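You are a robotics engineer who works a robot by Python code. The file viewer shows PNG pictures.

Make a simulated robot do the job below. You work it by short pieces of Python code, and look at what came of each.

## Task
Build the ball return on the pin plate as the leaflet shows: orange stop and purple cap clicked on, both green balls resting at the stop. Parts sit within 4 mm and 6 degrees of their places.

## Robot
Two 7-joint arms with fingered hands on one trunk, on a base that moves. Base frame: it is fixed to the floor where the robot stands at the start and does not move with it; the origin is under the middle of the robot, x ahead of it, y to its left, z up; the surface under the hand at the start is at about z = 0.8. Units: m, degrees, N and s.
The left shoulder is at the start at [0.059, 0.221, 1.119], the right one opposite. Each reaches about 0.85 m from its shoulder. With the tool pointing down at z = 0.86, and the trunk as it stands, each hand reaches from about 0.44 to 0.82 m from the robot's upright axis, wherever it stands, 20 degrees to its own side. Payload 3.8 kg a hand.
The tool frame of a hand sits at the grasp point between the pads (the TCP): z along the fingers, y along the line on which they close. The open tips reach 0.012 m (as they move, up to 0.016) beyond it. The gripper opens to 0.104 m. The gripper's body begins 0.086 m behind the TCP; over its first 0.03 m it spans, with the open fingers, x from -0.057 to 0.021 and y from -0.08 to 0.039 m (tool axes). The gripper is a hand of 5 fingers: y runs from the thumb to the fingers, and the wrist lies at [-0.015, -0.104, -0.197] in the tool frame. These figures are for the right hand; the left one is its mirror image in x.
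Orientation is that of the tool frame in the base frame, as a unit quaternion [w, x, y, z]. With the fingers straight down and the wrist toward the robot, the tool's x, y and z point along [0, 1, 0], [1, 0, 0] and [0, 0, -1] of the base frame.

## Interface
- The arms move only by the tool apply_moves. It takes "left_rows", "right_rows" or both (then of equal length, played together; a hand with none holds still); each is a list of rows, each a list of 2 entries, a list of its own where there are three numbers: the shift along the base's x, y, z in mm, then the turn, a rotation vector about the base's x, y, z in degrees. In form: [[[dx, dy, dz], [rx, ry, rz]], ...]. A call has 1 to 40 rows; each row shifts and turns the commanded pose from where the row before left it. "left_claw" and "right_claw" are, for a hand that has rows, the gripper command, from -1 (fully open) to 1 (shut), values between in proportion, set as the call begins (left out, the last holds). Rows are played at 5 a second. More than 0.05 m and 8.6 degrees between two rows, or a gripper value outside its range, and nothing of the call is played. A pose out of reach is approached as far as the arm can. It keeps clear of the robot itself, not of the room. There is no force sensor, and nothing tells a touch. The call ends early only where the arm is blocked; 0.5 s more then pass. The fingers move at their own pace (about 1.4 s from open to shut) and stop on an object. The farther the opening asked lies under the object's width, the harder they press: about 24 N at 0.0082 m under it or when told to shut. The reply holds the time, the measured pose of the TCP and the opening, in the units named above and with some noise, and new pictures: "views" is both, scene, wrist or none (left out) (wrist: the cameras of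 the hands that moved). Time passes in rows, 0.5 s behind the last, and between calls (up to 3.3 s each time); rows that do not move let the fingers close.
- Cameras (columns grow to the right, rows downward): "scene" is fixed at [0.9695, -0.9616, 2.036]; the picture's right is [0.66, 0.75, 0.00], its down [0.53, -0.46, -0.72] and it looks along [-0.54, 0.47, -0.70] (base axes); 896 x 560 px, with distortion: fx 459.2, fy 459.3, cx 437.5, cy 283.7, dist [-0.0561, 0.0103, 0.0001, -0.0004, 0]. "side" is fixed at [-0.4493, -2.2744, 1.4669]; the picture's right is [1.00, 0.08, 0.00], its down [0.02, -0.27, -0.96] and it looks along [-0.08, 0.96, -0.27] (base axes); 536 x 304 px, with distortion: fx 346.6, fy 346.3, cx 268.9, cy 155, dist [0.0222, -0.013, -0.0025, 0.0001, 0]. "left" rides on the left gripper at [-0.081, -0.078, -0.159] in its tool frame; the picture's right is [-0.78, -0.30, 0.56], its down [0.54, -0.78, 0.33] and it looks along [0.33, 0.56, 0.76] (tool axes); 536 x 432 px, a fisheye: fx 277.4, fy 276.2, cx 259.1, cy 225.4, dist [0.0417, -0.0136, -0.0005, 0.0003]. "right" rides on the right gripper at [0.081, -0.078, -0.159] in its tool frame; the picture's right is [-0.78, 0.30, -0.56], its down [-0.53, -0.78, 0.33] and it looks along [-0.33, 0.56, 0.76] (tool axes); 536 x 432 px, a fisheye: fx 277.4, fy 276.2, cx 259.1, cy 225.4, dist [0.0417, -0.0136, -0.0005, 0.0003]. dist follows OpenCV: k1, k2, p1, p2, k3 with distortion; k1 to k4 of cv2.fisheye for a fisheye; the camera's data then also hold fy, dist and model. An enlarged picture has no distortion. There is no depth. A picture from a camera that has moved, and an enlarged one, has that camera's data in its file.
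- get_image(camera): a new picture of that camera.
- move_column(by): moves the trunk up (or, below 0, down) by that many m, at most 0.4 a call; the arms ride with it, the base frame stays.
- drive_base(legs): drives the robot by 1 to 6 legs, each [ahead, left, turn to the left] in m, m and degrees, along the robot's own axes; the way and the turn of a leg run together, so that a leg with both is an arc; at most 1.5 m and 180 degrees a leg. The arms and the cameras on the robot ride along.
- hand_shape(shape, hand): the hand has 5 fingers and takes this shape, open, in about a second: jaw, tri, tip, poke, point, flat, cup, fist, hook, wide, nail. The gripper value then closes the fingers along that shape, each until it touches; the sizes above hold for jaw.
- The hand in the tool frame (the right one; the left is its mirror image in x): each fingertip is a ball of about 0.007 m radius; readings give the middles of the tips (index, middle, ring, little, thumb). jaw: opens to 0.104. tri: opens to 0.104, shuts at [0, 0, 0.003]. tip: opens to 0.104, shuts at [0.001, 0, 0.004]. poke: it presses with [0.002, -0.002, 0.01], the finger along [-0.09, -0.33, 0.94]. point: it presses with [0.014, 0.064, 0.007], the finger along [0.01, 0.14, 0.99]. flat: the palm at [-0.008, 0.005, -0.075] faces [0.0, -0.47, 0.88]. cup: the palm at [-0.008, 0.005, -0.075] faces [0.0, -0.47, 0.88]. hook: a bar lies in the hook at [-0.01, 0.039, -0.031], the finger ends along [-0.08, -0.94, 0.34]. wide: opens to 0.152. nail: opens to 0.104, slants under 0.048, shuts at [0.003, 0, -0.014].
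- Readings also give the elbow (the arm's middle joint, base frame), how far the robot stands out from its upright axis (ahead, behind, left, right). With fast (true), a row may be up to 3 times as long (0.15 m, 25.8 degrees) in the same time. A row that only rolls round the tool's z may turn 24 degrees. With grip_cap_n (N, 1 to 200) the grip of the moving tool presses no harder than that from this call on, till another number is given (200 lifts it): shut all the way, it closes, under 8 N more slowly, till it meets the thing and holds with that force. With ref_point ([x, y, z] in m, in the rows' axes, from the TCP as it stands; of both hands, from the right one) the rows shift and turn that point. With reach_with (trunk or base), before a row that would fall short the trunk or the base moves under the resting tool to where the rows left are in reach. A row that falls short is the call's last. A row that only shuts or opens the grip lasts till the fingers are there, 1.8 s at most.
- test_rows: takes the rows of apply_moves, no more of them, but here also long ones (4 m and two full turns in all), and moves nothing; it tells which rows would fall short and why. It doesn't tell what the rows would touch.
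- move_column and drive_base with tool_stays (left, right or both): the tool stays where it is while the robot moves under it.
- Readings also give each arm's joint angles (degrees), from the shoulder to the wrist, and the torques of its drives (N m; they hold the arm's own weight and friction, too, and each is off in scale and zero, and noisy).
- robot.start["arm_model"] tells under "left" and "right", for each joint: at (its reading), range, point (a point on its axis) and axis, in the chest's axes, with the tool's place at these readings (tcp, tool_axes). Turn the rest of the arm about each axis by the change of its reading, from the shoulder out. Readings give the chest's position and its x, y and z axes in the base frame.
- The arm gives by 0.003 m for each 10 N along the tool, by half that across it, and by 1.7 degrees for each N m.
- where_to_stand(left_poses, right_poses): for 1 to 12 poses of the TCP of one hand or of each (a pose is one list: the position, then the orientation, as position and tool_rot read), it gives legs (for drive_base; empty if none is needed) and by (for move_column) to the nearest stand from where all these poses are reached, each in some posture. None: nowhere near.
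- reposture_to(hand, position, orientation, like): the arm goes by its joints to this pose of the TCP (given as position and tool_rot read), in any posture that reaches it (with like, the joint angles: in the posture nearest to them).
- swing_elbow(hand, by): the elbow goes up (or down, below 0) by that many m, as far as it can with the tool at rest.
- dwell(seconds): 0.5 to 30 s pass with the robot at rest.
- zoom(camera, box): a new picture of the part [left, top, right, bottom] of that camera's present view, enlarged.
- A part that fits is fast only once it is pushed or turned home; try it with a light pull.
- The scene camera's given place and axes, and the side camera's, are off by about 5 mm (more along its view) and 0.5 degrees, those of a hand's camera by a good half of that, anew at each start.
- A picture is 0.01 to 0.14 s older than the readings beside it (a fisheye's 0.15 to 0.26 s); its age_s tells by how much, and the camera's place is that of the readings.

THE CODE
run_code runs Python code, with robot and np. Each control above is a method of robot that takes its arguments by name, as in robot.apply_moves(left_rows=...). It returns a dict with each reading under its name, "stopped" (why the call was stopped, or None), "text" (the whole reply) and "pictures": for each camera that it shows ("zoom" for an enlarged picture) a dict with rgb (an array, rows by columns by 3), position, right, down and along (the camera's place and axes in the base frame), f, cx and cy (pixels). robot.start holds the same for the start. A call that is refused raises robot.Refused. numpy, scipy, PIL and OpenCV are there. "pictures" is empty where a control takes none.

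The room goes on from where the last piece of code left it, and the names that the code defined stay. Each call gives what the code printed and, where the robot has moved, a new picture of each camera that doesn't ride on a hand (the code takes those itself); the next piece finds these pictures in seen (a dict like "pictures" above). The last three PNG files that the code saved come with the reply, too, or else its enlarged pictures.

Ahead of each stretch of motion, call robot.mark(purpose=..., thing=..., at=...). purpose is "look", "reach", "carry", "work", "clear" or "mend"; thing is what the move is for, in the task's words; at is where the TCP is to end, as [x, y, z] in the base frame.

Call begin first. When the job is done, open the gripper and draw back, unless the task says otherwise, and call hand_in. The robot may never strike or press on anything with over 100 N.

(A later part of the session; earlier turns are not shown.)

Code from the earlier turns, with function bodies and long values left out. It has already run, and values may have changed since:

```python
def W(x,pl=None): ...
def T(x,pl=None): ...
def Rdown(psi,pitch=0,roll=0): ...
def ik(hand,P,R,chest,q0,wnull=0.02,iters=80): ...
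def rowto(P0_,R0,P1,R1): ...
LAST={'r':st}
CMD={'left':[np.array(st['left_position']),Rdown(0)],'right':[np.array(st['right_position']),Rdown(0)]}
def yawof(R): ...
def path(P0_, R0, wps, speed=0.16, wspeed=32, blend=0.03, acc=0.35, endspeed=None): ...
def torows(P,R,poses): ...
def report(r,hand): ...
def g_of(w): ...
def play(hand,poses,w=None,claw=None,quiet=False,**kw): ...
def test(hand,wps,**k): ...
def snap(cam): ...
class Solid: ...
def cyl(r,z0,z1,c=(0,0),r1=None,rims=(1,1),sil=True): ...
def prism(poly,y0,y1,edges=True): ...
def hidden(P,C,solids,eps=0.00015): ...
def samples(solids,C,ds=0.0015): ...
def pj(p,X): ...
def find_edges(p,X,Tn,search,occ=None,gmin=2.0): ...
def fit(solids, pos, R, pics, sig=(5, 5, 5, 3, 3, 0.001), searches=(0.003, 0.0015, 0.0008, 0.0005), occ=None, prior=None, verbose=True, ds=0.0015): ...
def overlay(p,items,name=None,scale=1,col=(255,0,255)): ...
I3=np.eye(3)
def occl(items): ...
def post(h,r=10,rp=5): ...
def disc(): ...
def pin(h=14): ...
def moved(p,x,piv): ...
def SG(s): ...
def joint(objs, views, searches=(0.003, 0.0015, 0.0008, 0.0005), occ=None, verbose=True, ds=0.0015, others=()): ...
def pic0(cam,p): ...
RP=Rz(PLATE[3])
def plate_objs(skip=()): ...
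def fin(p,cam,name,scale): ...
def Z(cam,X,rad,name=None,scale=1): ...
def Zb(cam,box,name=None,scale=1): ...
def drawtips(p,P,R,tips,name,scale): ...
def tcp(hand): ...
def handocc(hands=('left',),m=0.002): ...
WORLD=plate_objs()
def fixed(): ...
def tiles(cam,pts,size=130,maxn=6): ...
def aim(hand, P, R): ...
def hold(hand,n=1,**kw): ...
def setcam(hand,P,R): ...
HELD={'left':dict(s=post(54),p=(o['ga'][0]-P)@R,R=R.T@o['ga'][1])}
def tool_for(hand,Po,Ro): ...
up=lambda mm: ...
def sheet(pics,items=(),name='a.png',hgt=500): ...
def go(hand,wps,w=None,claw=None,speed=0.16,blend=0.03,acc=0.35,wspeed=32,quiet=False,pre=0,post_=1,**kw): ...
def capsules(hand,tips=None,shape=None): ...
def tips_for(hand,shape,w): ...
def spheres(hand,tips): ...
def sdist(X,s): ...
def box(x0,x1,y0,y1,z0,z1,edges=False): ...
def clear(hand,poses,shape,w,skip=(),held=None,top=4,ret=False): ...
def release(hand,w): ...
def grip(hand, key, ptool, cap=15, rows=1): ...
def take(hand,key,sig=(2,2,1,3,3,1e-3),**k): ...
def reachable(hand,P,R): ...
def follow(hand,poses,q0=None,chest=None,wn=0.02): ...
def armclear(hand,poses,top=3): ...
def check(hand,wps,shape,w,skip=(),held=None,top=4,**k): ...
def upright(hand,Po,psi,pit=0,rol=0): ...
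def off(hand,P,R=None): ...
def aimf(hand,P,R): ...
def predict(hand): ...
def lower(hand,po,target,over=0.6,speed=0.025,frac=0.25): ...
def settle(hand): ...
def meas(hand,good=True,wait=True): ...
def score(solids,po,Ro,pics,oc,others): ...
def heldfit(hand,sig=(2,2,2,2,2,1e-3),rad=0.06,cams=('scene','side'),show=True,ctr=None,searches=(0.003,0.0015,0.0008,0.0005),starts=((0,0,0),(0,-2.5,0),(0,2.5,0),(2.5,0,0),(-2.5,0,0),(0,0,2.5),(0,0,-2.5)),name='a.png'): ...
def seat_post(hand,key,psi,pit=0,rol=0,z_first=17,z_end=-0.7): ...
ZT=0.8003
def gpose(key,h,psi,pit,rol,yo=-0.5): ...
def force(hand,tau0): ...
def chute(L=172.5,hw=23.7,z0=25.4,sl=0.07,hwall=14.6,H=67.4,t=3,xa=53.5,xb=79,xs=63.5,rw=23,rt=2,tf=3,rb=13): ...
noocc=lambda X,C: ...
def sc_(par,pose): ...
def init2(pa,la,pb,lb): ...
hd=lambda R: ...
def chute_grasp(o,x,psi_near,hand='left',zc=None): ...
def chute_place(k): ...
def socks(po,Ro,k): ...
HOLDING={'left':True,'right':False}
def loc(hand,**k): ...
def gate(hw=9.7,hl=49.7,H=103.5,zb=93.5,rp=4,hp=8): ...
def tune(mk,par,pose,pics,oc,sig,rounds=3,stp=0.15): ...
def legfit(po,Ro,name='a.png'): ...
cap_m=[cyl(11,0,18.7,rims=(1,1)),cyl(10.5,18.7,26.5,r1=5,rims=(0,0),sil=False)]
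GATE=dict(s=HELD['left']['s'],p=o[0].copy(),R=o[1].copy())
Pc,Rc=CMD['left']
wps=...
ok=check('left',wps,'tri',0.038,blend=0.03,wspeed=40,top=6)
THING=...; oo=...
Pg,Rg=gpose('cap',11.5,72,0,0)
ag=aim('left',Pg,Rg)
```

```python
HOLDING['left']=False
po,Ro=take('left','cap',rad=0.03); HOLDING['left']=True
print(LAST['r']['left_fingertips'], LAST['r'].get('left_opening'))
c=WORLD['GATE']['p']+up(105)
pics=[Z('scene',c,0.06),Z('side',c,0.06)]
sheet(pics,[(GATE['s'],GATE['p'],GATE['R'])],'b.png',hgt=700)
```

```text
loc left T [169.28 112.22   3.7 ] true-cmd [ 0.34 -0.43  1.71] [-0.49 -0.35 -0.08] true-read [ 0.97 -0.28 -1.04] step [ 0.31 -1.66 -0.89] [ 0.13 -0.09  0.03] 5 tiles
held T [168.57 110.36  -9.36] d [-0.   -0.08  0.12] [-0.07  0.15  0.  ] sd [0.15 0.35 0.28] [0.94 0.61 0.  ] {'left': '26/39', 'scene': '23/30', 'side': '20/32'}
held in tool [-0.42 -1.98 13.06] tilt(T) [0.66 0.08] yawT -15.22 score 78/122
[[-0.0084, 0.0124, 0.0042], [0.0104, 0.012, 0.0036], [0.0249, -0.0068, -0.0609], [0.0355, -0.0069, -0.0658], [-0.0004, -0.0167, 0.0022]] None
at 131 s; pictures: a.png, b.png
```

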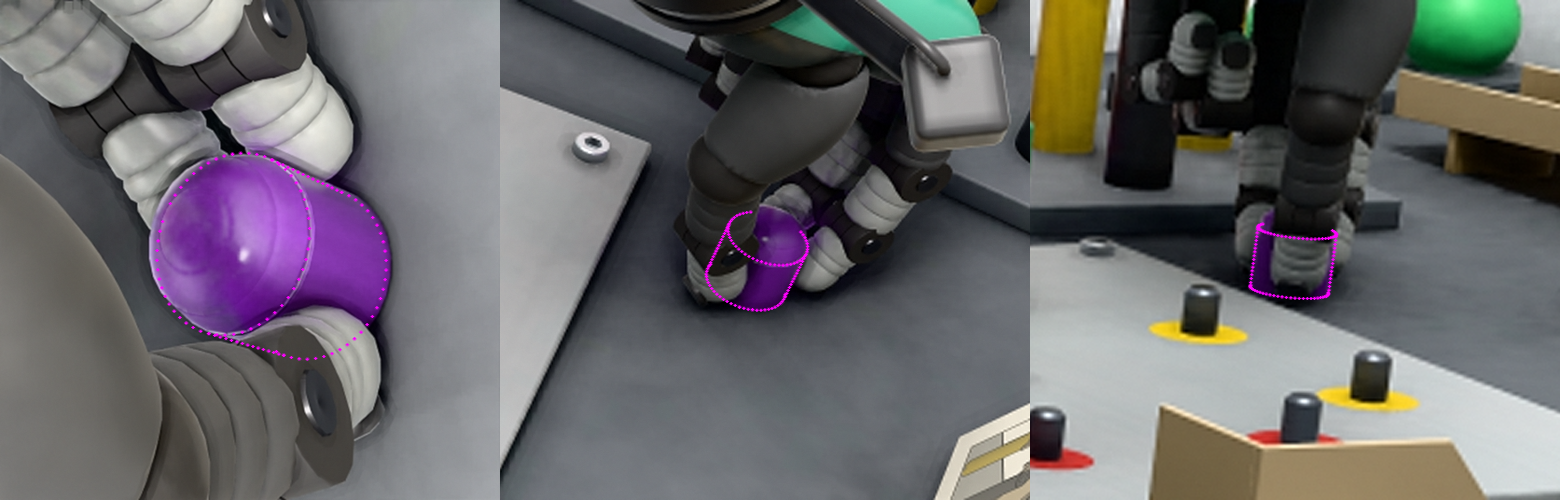

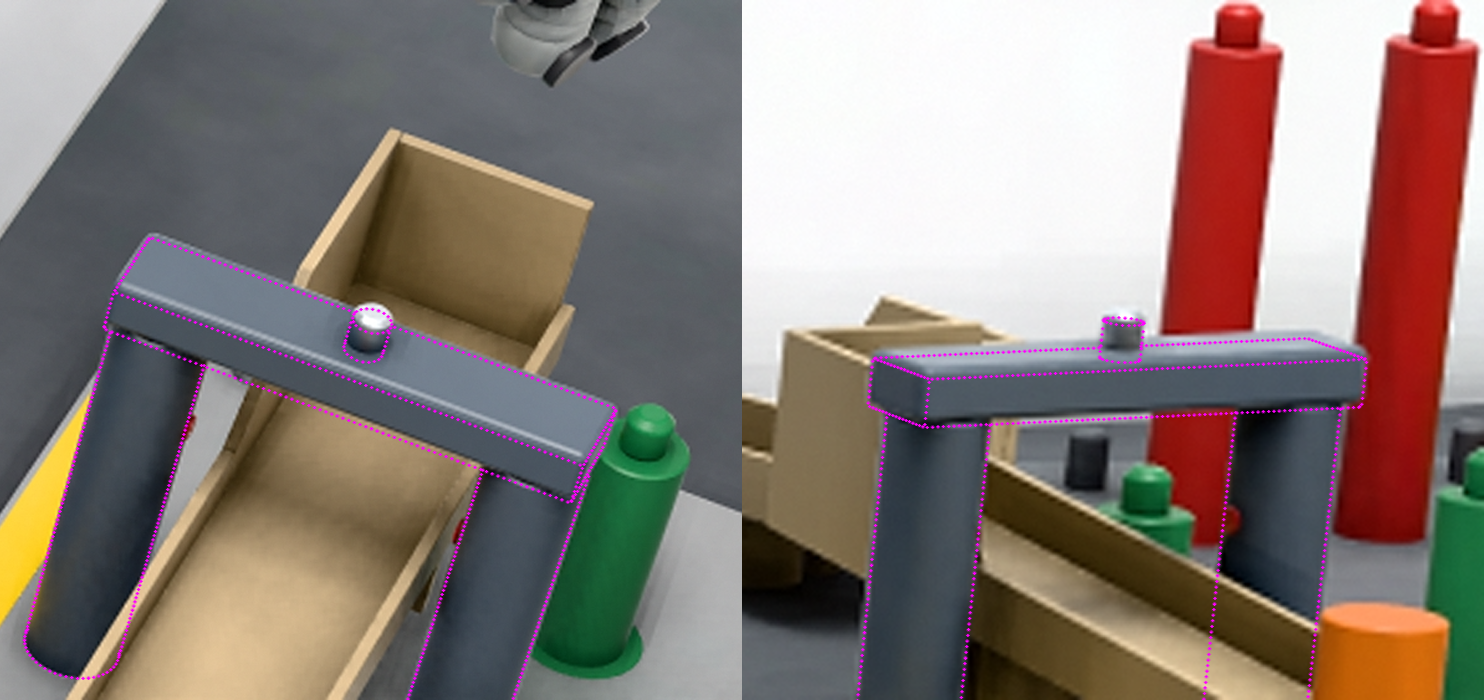

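```python
def gate2(zb=94,zt=106,L=50,w=11,rp=4,zp=113):
    return [cyl(10,0,zb-0.5,c=(40,0),rims=(1,0)),cyl(10,0,zb-0.5,c=(-40,0),rims=(1,0)),box(-L,L,-w,w,zb,zt),cyl(rp,zt,zp,rims=(1,1))]
c=WORLD['GATE']['p']
pics=[Z('scene',c+up(100),0.04),Z('side',c+up(100),0.04),Z('scene',c+up(20),0.05),Z('side',c+up(20),0.05)]
others=[(o_['s'],o_['p'],o_['R']) for k,o_ in WORLD.items() if not o_.get('flat') and k!='GATE']
oc_=lambda X,C: occl(others)(X,C)|handocc(('left','right'))(X,C)
par,pose=tune(gate2,dict(zb=94,zt=105.5,L=50,w=11,rp=4,zp=113),(c,WORLD['GATE']['R']),pics,oc_,(1,1,0.05,0.3,0.3,1))
sheet(pics[:2],[(gate2(**par),*pose)],'b.png',hgt=700)
print(T(pose[0]+pose[1]@[0,0,par['zt']/1000])*1000)
```

```text
o T [-85.67  21.74  -0.06] d [-0.04 -0.05  0.01] [ 0.03 -0.02  0.14] sd [0.09 0.18 0.05] [0.13 0.07 0.15] {'scene0': '122/228', 'side1': '81/149', 'scene2': '151/285', 'side3': '114/192'}
{'zb': 94.9, 'zt': 106.1, 'L': 50.9, 'w': 10.85, 'rp': 4.0, 'zp': 113.0}
o T [-85.65  21.42  -0.06] d [ 0.11 -0.31  0.  ] [-0.14 -0.1  -0.14] sd [0.08 0.15 0.05] [0.11 0.07 0.13] {'scene0': '144/218', 'side1': '94/152', 'scene2': '180/271', 'side3': '107/191'}
{'zb': 95.8, 'zt': 106.1, 'L': 51.5, 'w': 9.95, 'rp': 4.0, 'zp': 113.0}
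o T [-85.63  21.3   -0.06] d [ 0.05 -0.1   0.  ] [-0.07 -0.04 -0.  ] sd [0.08 0.14 0.05] [0.11 0.07 0.13] {'scene0': '145/218', 'side1': '95/155', 'scene2': '177/269', 'side3': '107/191'}
{'zb': 96.4, 'zt': 106.1, 'L': 51.5, 'w': 9.65, 'rp': 4.0, 'zp': 113.0}
[-85.477   21.8223 106.0388]
at 131 s; pictures: b.png
```

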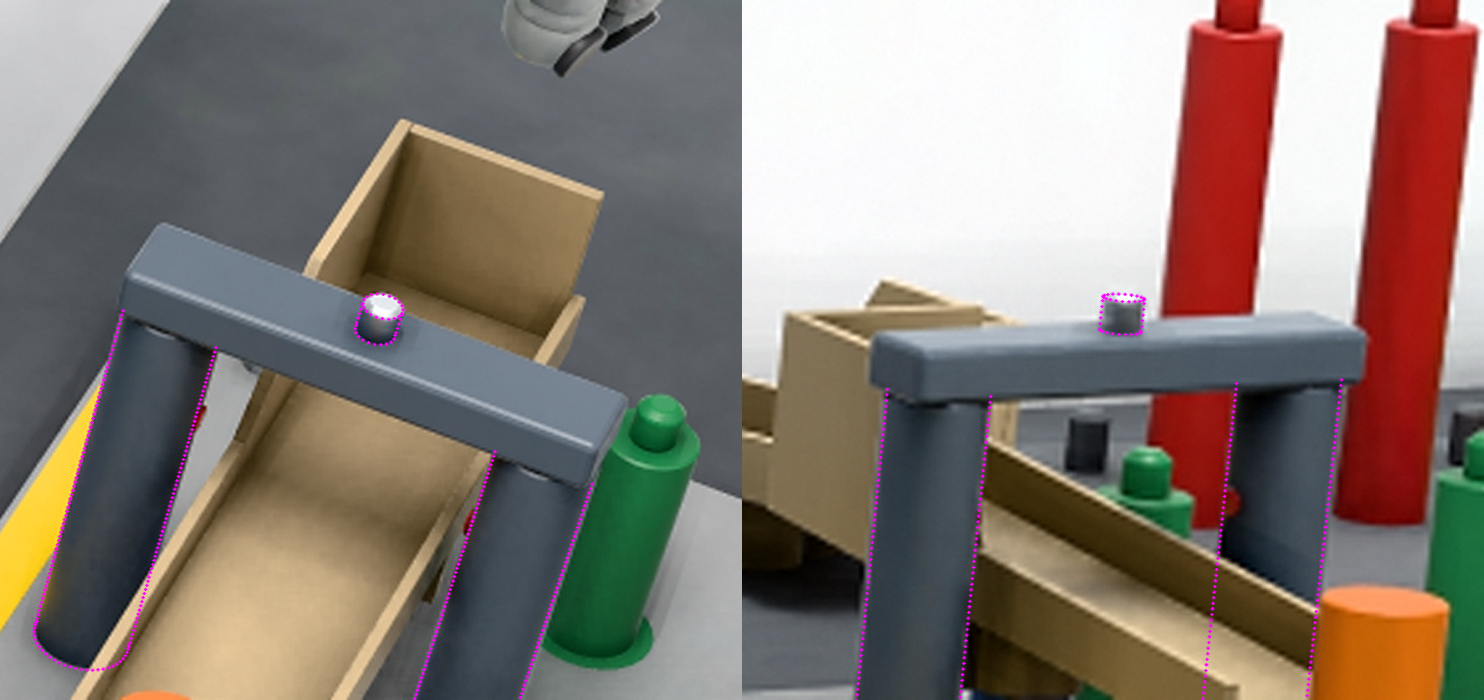

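```python
WORLD['GATE']=dict(s=gate2(zb=96,zt=106,L=51,w=10,rp=4,zp=113),p=pose[0].copy(),R=pose[1].copy())
PEG=pose[0]+pose[1]@[0,0,0.106]
Pc,Rc=CMD['left']
for psi in (30,15):
    ah=aimf('left',*upright('left',PEG+up(14),psi))
    wps=[(Pc+up(45),Rc),(W([0.07,0.085,0.125]),Rdown(50)),(ah[0]+up(16)+RP@[0.02,0.005,0],ah[1]),ah]
    ok=check('left',wps,'tri',0.016,held=HELD['left'],blend=0.025,wspeed=40,top=6)
```

```text
clear: part-table -1.3 @0.00 [-11, -3, 13]; hand-table 0.9 @0.00 [9, 15, 4]; part-GATE 7.7 @1.00 [3, 8, 13]; hand-plate 10.0 @0.00 [0, -20, -7]; hand-GATE 12.7 @1.00 [9, 15, 4]; part-plate 17.4 @0.06 [8, -9, 13]
arm: [(67, 'GATE'), (70, 'wall'), (87, 'CB')] end q [ -9.  80.  -9. 138.  30. -78.  86.] elbowT [-359.  290.  379.] max err 0.0000 min margin 6
14 rows: every row is in reach
clear: part-table -1.3 @0.00 [-11, -3, 13]; hand-table 0.9 @0.00 [9, 15, 4]; part-GATE 7.6 @1.00 [3, 8, 13]; hand-plate 10.0 @0.00 [0, -20, -7]; hand-GATE 12.6 @1.00 [9, 15, 4]; part-plate 17.4 @0.06 [8, -9, 13]
arm: [(67, 'GATE'), (67, 'wall'), (87, 'CB')] end q [-29.  69.  14. 138.  32. -69.  61.] elbowT [-405.  291.  340.] max err 0.0000 min margin 6
14 rows: every row is in reach
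at 131 s; pictures: scene, side
```

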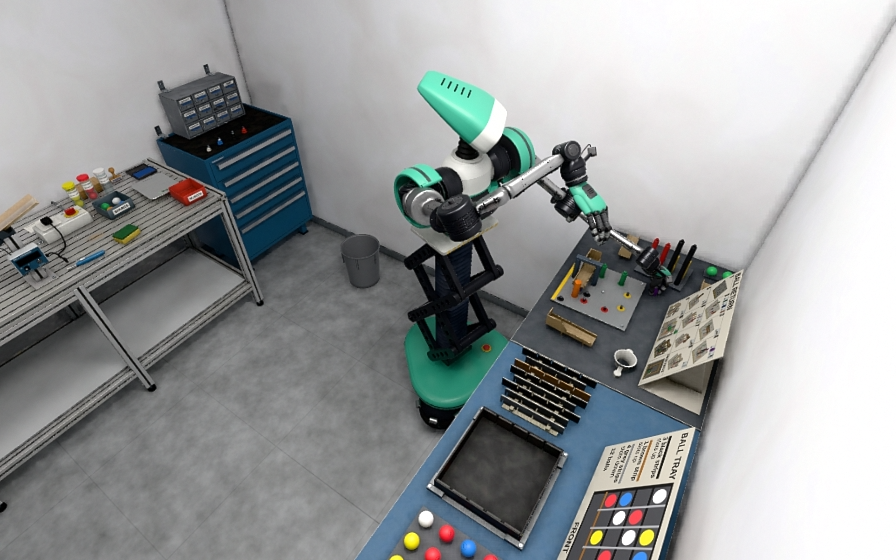

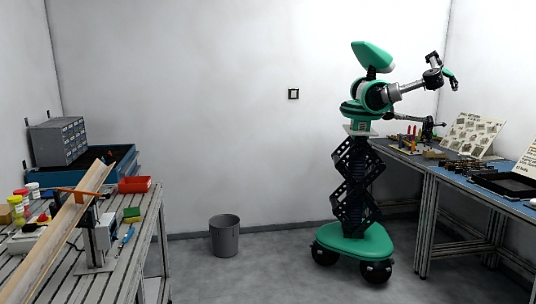

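```python
psi=30
ah=aimf('left',*upright('left',PEG+up(14),psi))
wps=[(Pc+up(45),Rc),(W([0.07,0.085,0.125]),Rdown(50)),(ah[0]+up(16)+RP@[0.02,0.005,0],ah[1]),ah]
robot.mark(purpose='carry',thing=THING,at=(ah[0]-up(14)).tolist())
r=go('left',wps,blend=0.025,wspeed=40,speed=0.14,post_=0)
P,R=meas('left')
po,Ro=heldfit('left',sig=(1.5,1.5,1.5,2,2,1e-3),rad=0.035)
print('cap-peg T',((po-PEG)@RP*1000).round(2))
```

```text
t 134.1 stopped None | P [0.3744 0.3201 0.9457] T [-87.2  21.3 135.4] yaw 30.4 | meas-cmd mm [-0.5  0.1  2.7] deg [-0.12 -0.2   0.21] | grip 0.012
  q [-14.2, 69.1, -1.2, 138.6, 26.2, -82.9, 77.0] tau [6.22, 7.1, 6.22, 3.29, -0.81, 0.12, -0.02] elbowT [-381.  280.  325.] chest [-0.0157, 0.0003, 1.2496]
loc left T [-86.04  20.29 134.95] true-cmd [ 0.93 -0.58  2.2 ] [-0.1  -0.11  0.38] true-read [ 1.33 -0.91 -0.48] step [-1.42 -2.5   0.66] [-0.02 -0.19  0.52] 6 tiles
held T [-87.7   18.86 121.61] d [ 0.1   0.08 -0.05] [0.02 0.11 0.  ] sd [0.19 0.2  0.17] [0.63 0.71 0.  ] {'left': '36/46', 'scene': '31/37', 'side': '19/36'}
held in tool [-0.79 -2.15 13.33] tilt(T) [-0.5  0.9] yawT -56.73 score 87/126
cap-peg T [-2.22 -2.97 15.67]
at 135 s; pictures: scene, side, a.png
```

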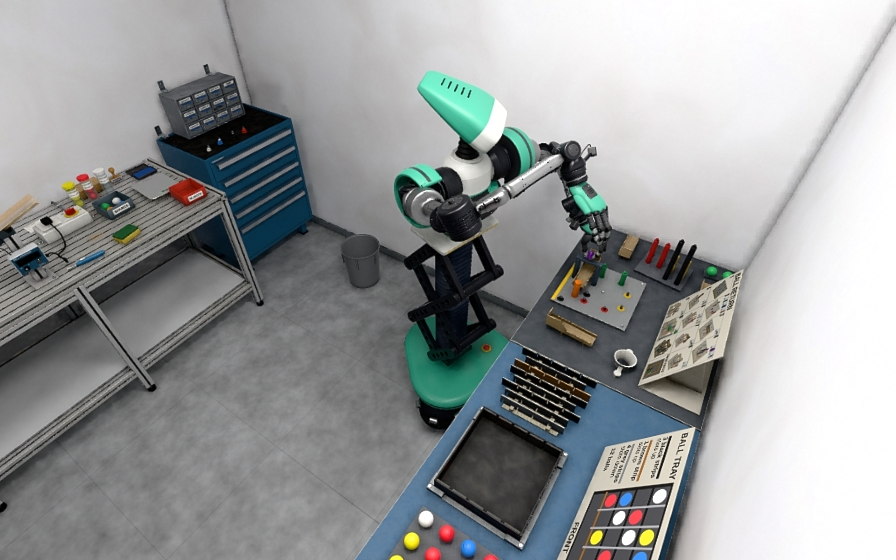

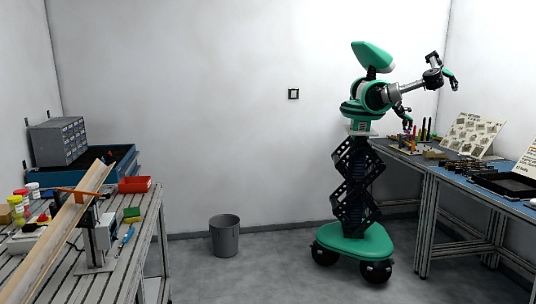

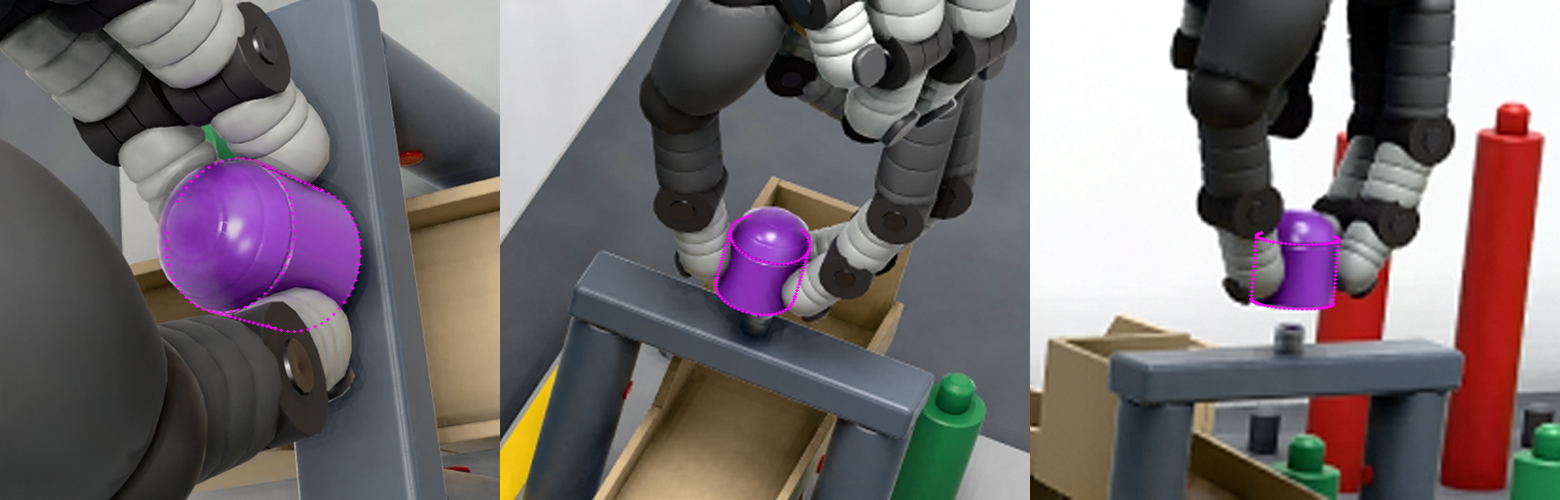

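```python
Pc,Rc=CMD['left']; d=PEG+up(10)-po
r=go('left',[(Pc+d,Rc)],speed=0.025,acc=0.2,post_=0)
P,R=meas('left')
po,Ro=heldfit('left',sig=(1.5,1.5,1.5,2,2,1e-3),rad=0.035)
print('cap-peg T',((po-PEG)@RP*1000).round(2)); print(LAST['r']['left_fingertips'])
```

```text
t 135.3 stopped None | P [0.375  0.3222 0.9395] T [-86.1  23.2 129.2] yaw 30.5 | meas-cmd mm [-1.3 -1.2  2.2] deg [-0.17 -0.04  0.37] | grip 0.012
  q [-14.8, 68.9, -1.2, 137.7, 25.6, -81.7, 76.8] tau [5.43, 7.63, 6.38, 3.82, -0.75, 0.32, 0.0] elbowT [-385.  280.  326.] chest [-0.0156, 0.0003, 1.2496]
loc left T [-83.79  23.23 129.28] true-cmd [ 0.96 -0.6   2.19] [-0.12 -0.11  0.38] true-read [ 2.42  0.72 -0.06] step [-0.05  0.72  0.01] [-0.03 -0.11  0.32] 6 tiles
held T [-85.52  21.72 115.74] d [-0.   -0.03 -0.04] [-0.33  0.15 -0.  ] sd [0.18 0.19 0.2 ] [0.59 0.68 0.  ] {'left': '34/40', 'scene': '32/39', 'side': '23/34'}
held in tool [-0.83 -2.23 13.52] tilt(T) [-0.52  2.64] yawT -56.70 score 93/125
cap-peg T [-0.04 -0.1   9.8 ]
[[-0.0091, 0.0118, 0.0041], [0.0088, 0.0122, 0.0038], [0.0246, -0.0045, -0.0658], [0.0368, -0.0055, -0.0711], [0.0007, -0.0169, 0.0029]]
at 136 s; pictures: scene, side, a.png
```

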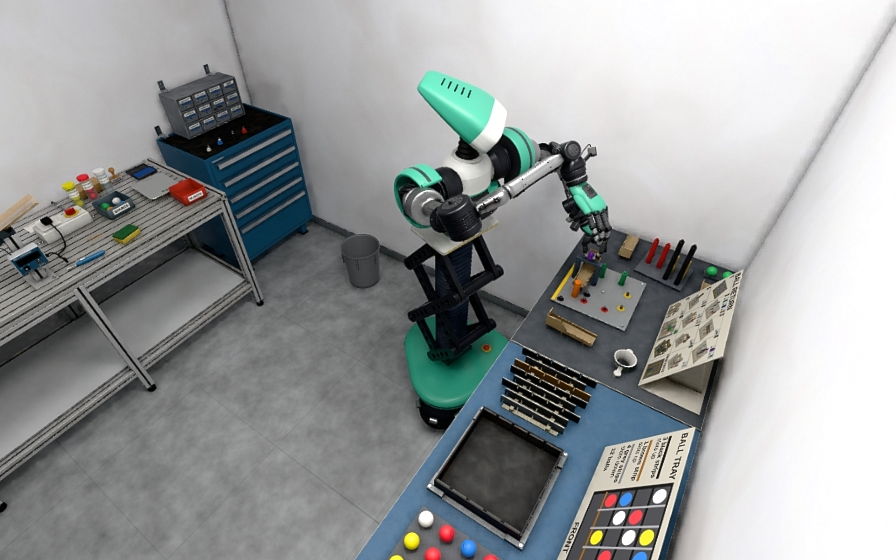

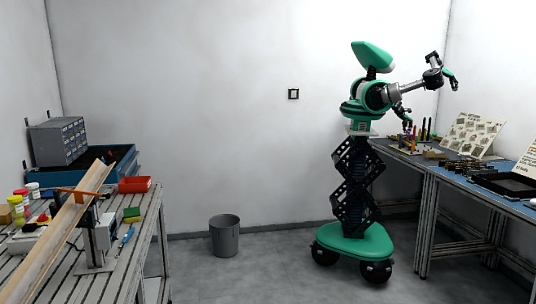

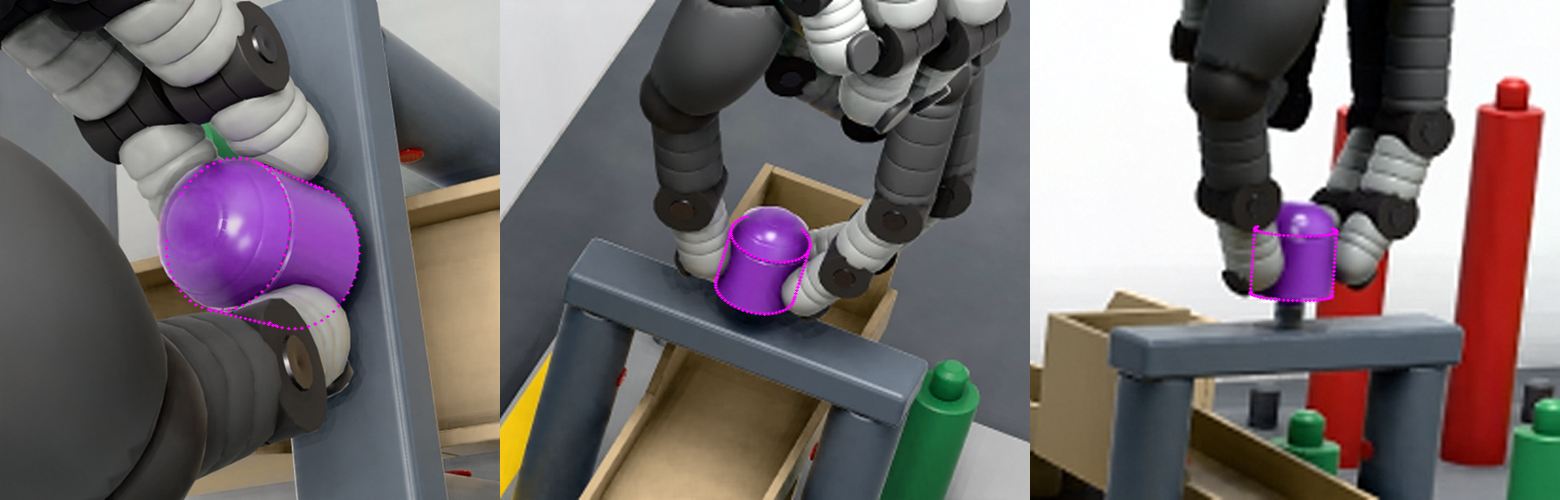

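```python
tau0=np.array(LAST['r']['left_joint torques'])
Pc,Rc=CMD['left']; Pn=Pc+(PEG-po); NEUT=Pn.copy()
robot.mark(purpose='work',thing=THING,at=(Pn-up(2.5)).tolist())
r=go('left',[(Pn-up(2.5),Rc)],speed=0.02,acc=0.2,post_=0)
P,R=meas('left',good=False); print(force('left',tau0))
po,Ro=heldfit('left',sig=(1.5,1.5,2,2,2,1e-3),rad=0.035)
print('cap-peg T',((po-PEG)@RP*1000).round(2)); print(LAST['r']['left_fingertips'])
```

```text
t 137.1 stopped None | P [0.375  0.325  0.9293] T [-85.4  25.9 119. ] yaw 30.4 | meas-cmd mm [-1.3  1.5  4.3] deg [-0.18 -0.3   0.27] | grip 0.0135
  q [-15.1, 68.2, -2.6, 136.8, 23.8, -80.5, 77.0] tau [3.92, 6.81, 4.76, 2.73, -0.3, -0.01, -0.05] elbowT [-386.  280.  324.] chest [-0.0157, -0.0008, 1.2489]
loc left T [-83.6   23.38 119.97] true-cmd [ 1.09 -0.5   5.19] [-0.11 -0.26  0.33] true-read [ 2.57 -1.88  0.93] step [ 0.23 -1.47  1.26] [-0.02 -0.28  0.38] 6 tiles
[-0.2857  0.2201  5.5188]
held T [-85.01  22.3  107.08] d [ 0.01  0.07 -0.03] [ 0.18 -0.07  0.  ] sd [0.22 0.19 0.2 ] [0.56 0.75 0.  ] {'left': '33/42', 'scene': '31/38', 'side': '12/30'}
held in tool [-0.51 -1.84 12.87] tilt(T) [-0.69  0.62] yawT -56.78 score 84/117
cap-peg T [0.46 0.47 1.14]
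[[-0.0091, 0.0109, 0.0046], [0.0098, 0.0109, 0.0034], [0.0246, -0.0045, -0.0658], [0.0368, -0.0055, -0.0711], [0.0007, -0.0169, 0.0029]]
at 138 s; pictures: scene, side, a.png
```

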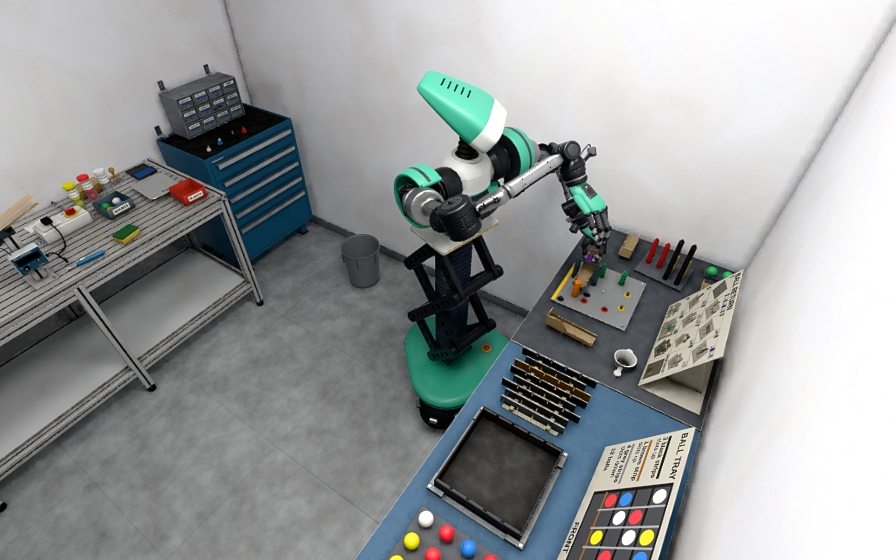

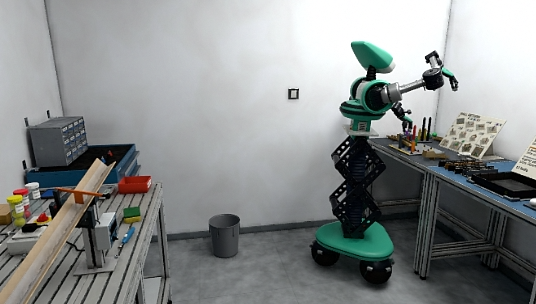

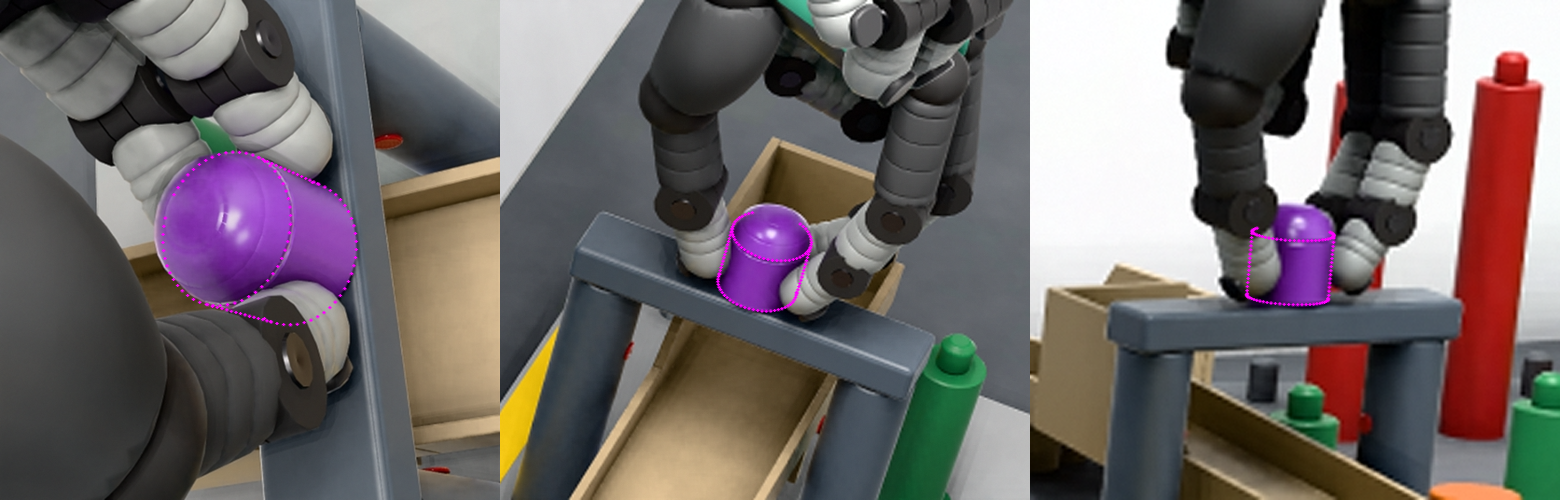

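```python
r=go('left',[(NEUT-up(7),Rc)],speed=0.015,acc=0.2,post_=0)
P,R=meas('left',good=False); print(force('left',tau0))
po,Ro=heldfit('left',sig=(1.5,1.5,2,2,2,1e-3),rad=0.025)
print('cap-peg T',((po-PEG)@RP*1000).round(2)); print(LAST['r']['left_fingertips'])
sheet([Z('side',po+up(5),0.025),Z('scene',po+up(5),0.025)],[],'b.png',hgt=700)
```

```text
t 138.2 stopped None | P [0.3759 0.3227 0.9287] T [-85.1  23.5 118.4] yaw 30.4 | meas-cmd mm [-0.4 -0.8  8.2] deg [-0.24 -0.4   0.27] | grip 0.0135
  q [-15.2, 68.0, -2.8, 136.7, 23.3, -80.2, 77.1] tau [2.53, 5.98, 3.44, 1.49, 0.24, -0.03, -0.2] elbowT [-385.  279.  323.] chest [-0.017, -0.002, 1.2485]
loc left T [-83.82  23.14 118.44] true-cmd [ 0.95 -0.79  8.15] [-0.13 -0.37  0.29] true-read [ 1.22  0.03 -0.  ] step [-1.2   0.8   0.16] [-0.05 -0.39  0.33] 6 tiles
[-2.2406  0.6258 11.5601]
held T [-85.37  21.91 106.23] d [-0.02  0.01 -0.04] [-0.04  0.03  0.  ] sd [0.28 0.25 0.2 ] [0.67 0.81 0.  ] {'left': '35/41', 'scene': '23/32', 'side': '14/26'}
held in tool [-0.6  -2.02 12.18] tilt(T) [-0.46  0.1 ] yawT -56.83 score 75/103
cap-peg T [0.11 0.09 0.29]
[[-0.0091, 0.0109, 0.0046], [0.0098, 0.0109, 0.0034], [0.0246, -0.0045, -0.0658], [0.0368, -0.0055, -0.0711], [0.0007, -0.0169, 0.0029]]
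at 139 s; pictures: scene, side, a.png, b.png
```

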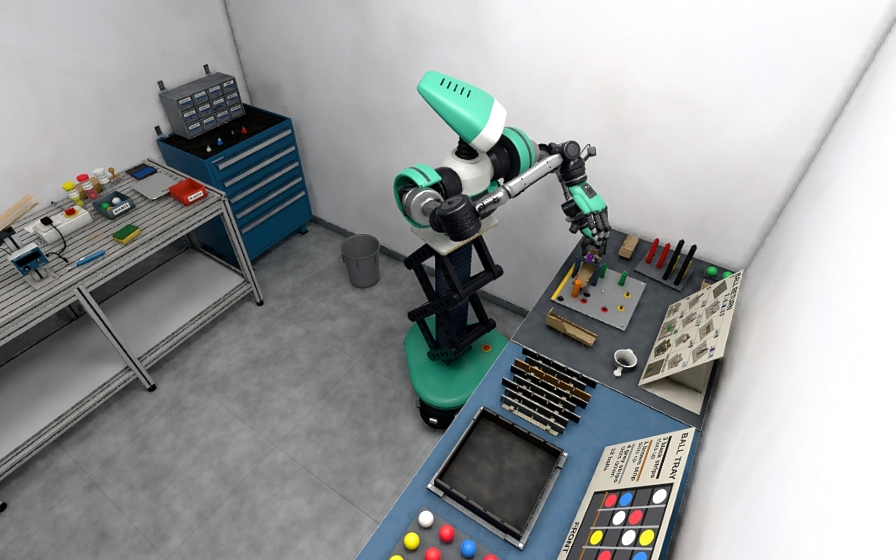

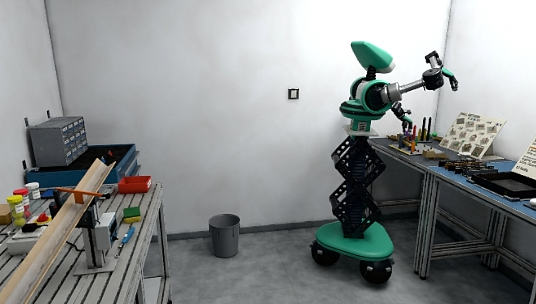

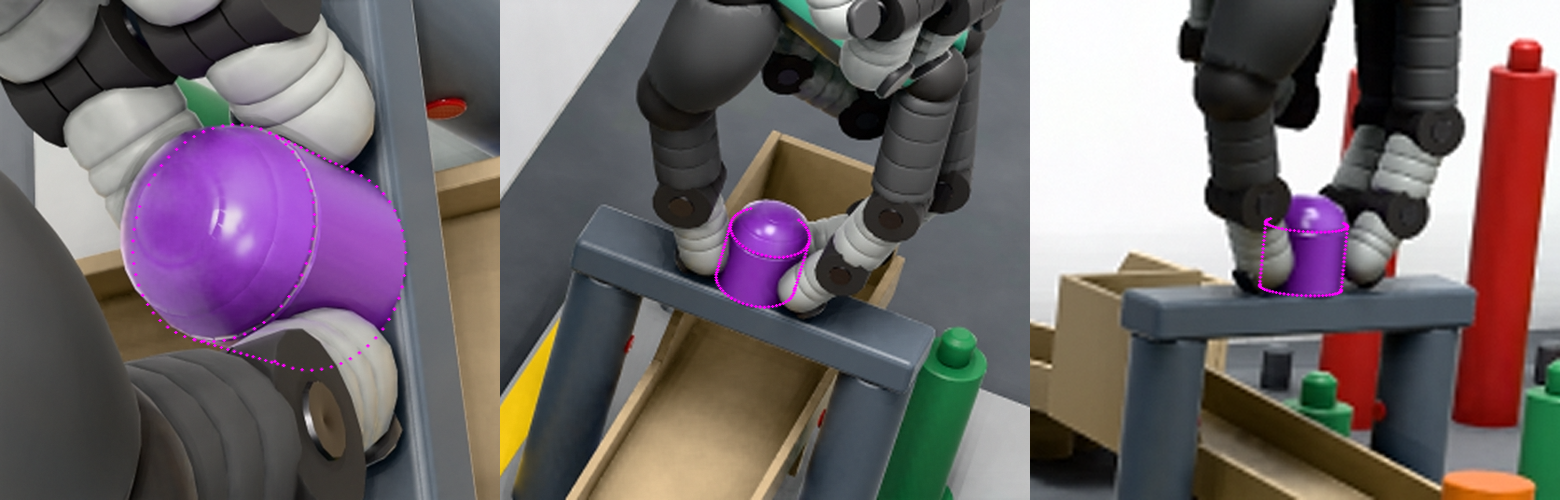

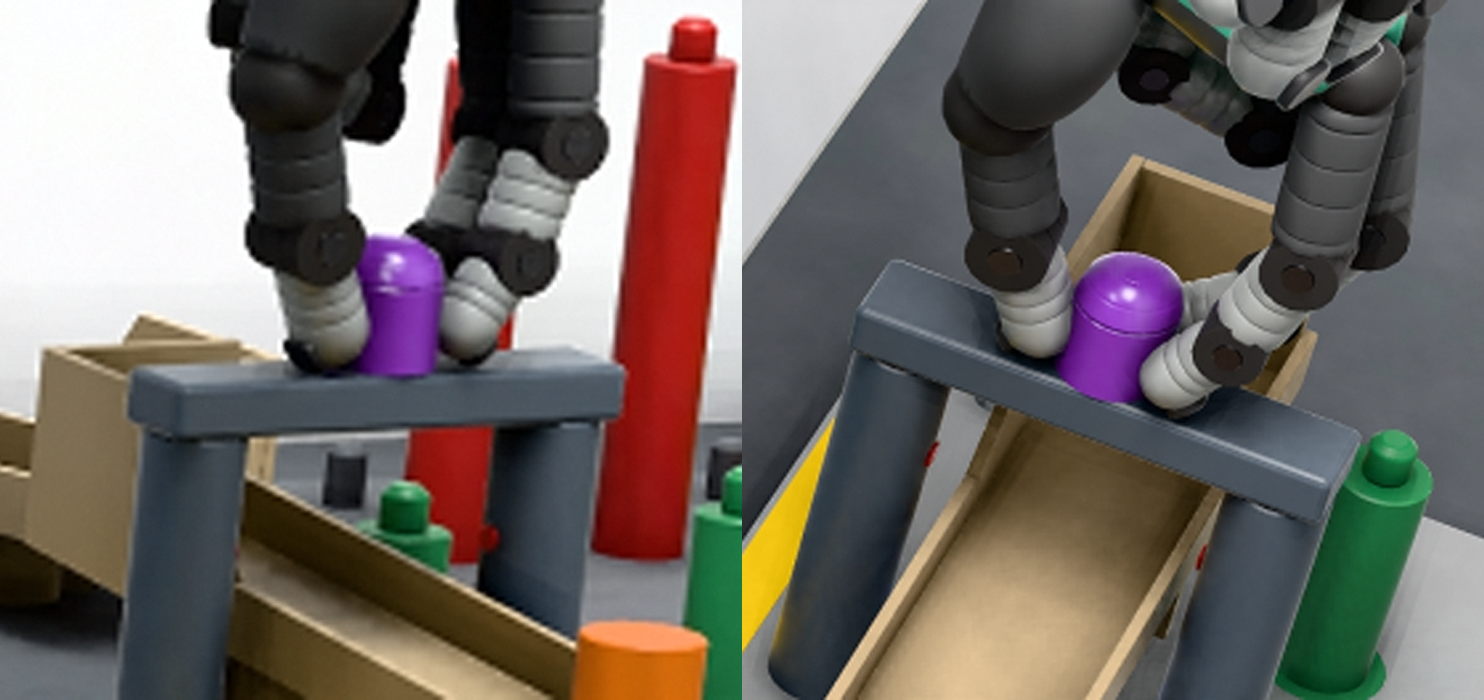

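```python
r=go('left',[(NEUT+up(2.2),Rc)],speed=0.02,acc=0.2,post_=0)
robot.dwell(seconds=0.5); print(force('left',tau0))
c=WORLD['GATE']['p']
pics=[Z('scene',c+up(100),0.04),Z('side',c+up(100),0.04),Z('scene',c+up(20),0.05),Z('side',c+up(20),0.05)]
G_=WORLD['GATE']
oo=joint({'g':dict(s=G_['s'][:2],p=G_['p']+up(1.5),R=G_['R'],sig=(1,1,3,1,1,1),ds=0.001),'c':dict(s=cap_m,p=PEG+up(3),R=I3,sig=(1,1,3,1,1,1e-3),ds=0.001)},{p['cam']+str(i):dict(pics=[p]) for i,p in enumerate(pics)},occ=oc_,searches=(0.003,0.0015,0.0008,0.0005))
sheet([pics[1],pics[3],pics[0]],[(G_['s'][:2],G_['p'],G_['R'])],'b.png')
```

```text
t 139.5 stopped None | P [0.3747 0.3223 0.9314] T [-86.4  23.4 121.1] yaw 30.5 | meas-cmd mm [-1.6 -1.2  1.7] deg [-0.27  0.01  0.37] | grip 0.0135
  q [-14.8, 68.2, -2.4, 137.1, 24.3, -81.1, 76.8] tau [6.21, 7.82, 6.63, 3.84, -0.76, 0.25, -0.07] elbowT [-386.  281.  323.] chest [-0.0146, 0.0007, 1.2484]
[ 0.4691  0.2031 -1.0258]
g T [-85.19  21.67   0.25] d [ 0.32  0.47 -1.19] [-0.56  0.06  0.56] sd [0.08 0.19 0.19] [0.17 0.07 0.11] {'scene0': '156/273', 'side1': '141/209', 'scene2': '214/357', 'side3': '162/293'}
c T [-85.37  22.38 108.17] d [-0.04  0.57 -0.76] [-0.77 -0.31 -0.  ] sd [0.26 0.27 0.21] [0.6  0.75 0.  ] {'scene0': '41/59', 'side1': '24/47', 'scene2': '19/20'}
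at 140 s; pictures: scene, side, b.png
```

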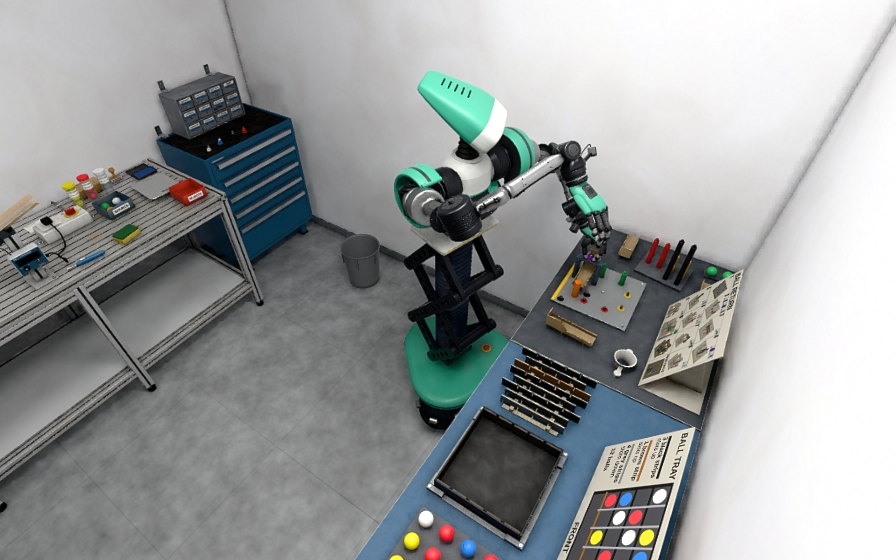

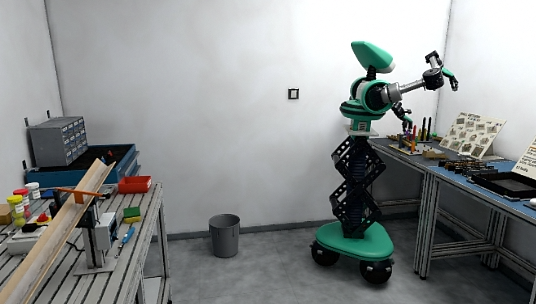

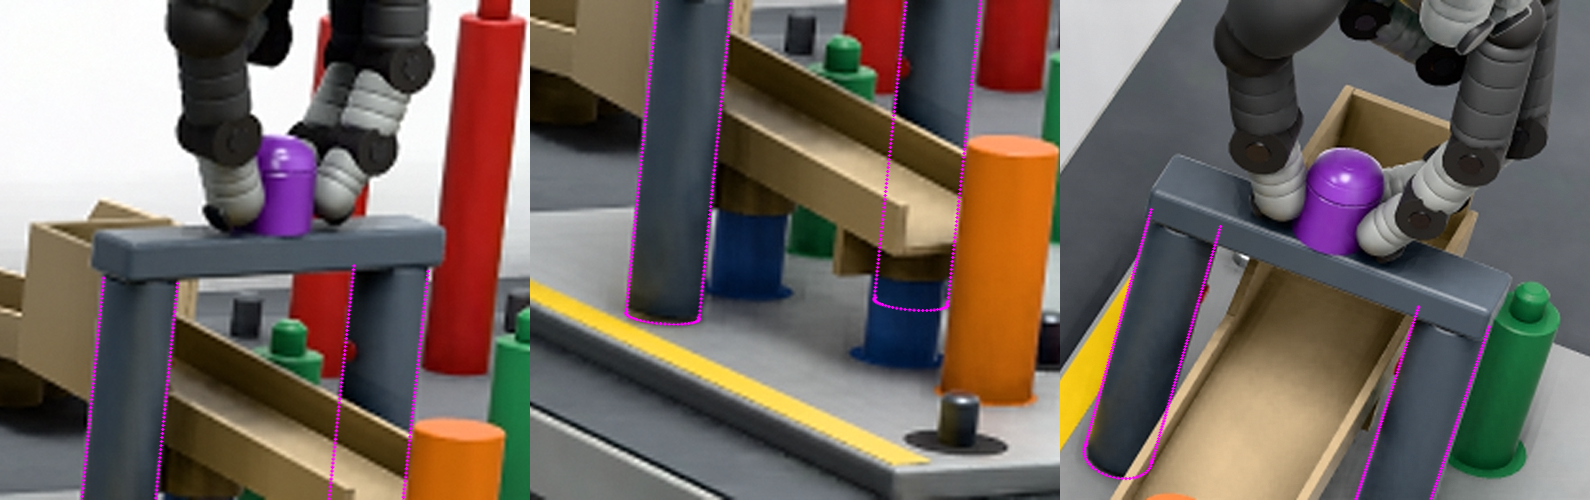

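```python
import os,glob
print(os.getcwd(), sorted(glob.glob('*.png'))[:5], len(glob.glob('*.png')))
pics=[Z('scene',c+up(100),0.04),Z('side',c+up(100),0.04)]
sheet(pics,[(gate2(**par),*pose)],'b.png',hgt=700)
print(pics[0].keys())
sheet([Z('scene',c+RP@[0.04,0,0.005],0.02),Z('side',c+RP@[-0.04,0,0.005],0.02)],[],'a.png',hgt=700)
```

```text
/workdir/runs/start0 ['a.png', 'b.png', 'c.png', 'leaf.png', 'leaf2.png'] 8
dict_keys(['position', 'right', 'down', 'along', 'f', 'cx', 'cy', 'age_s', 'rgb', 'cam'])
at 140 s; pictures: b.png, a.png
```

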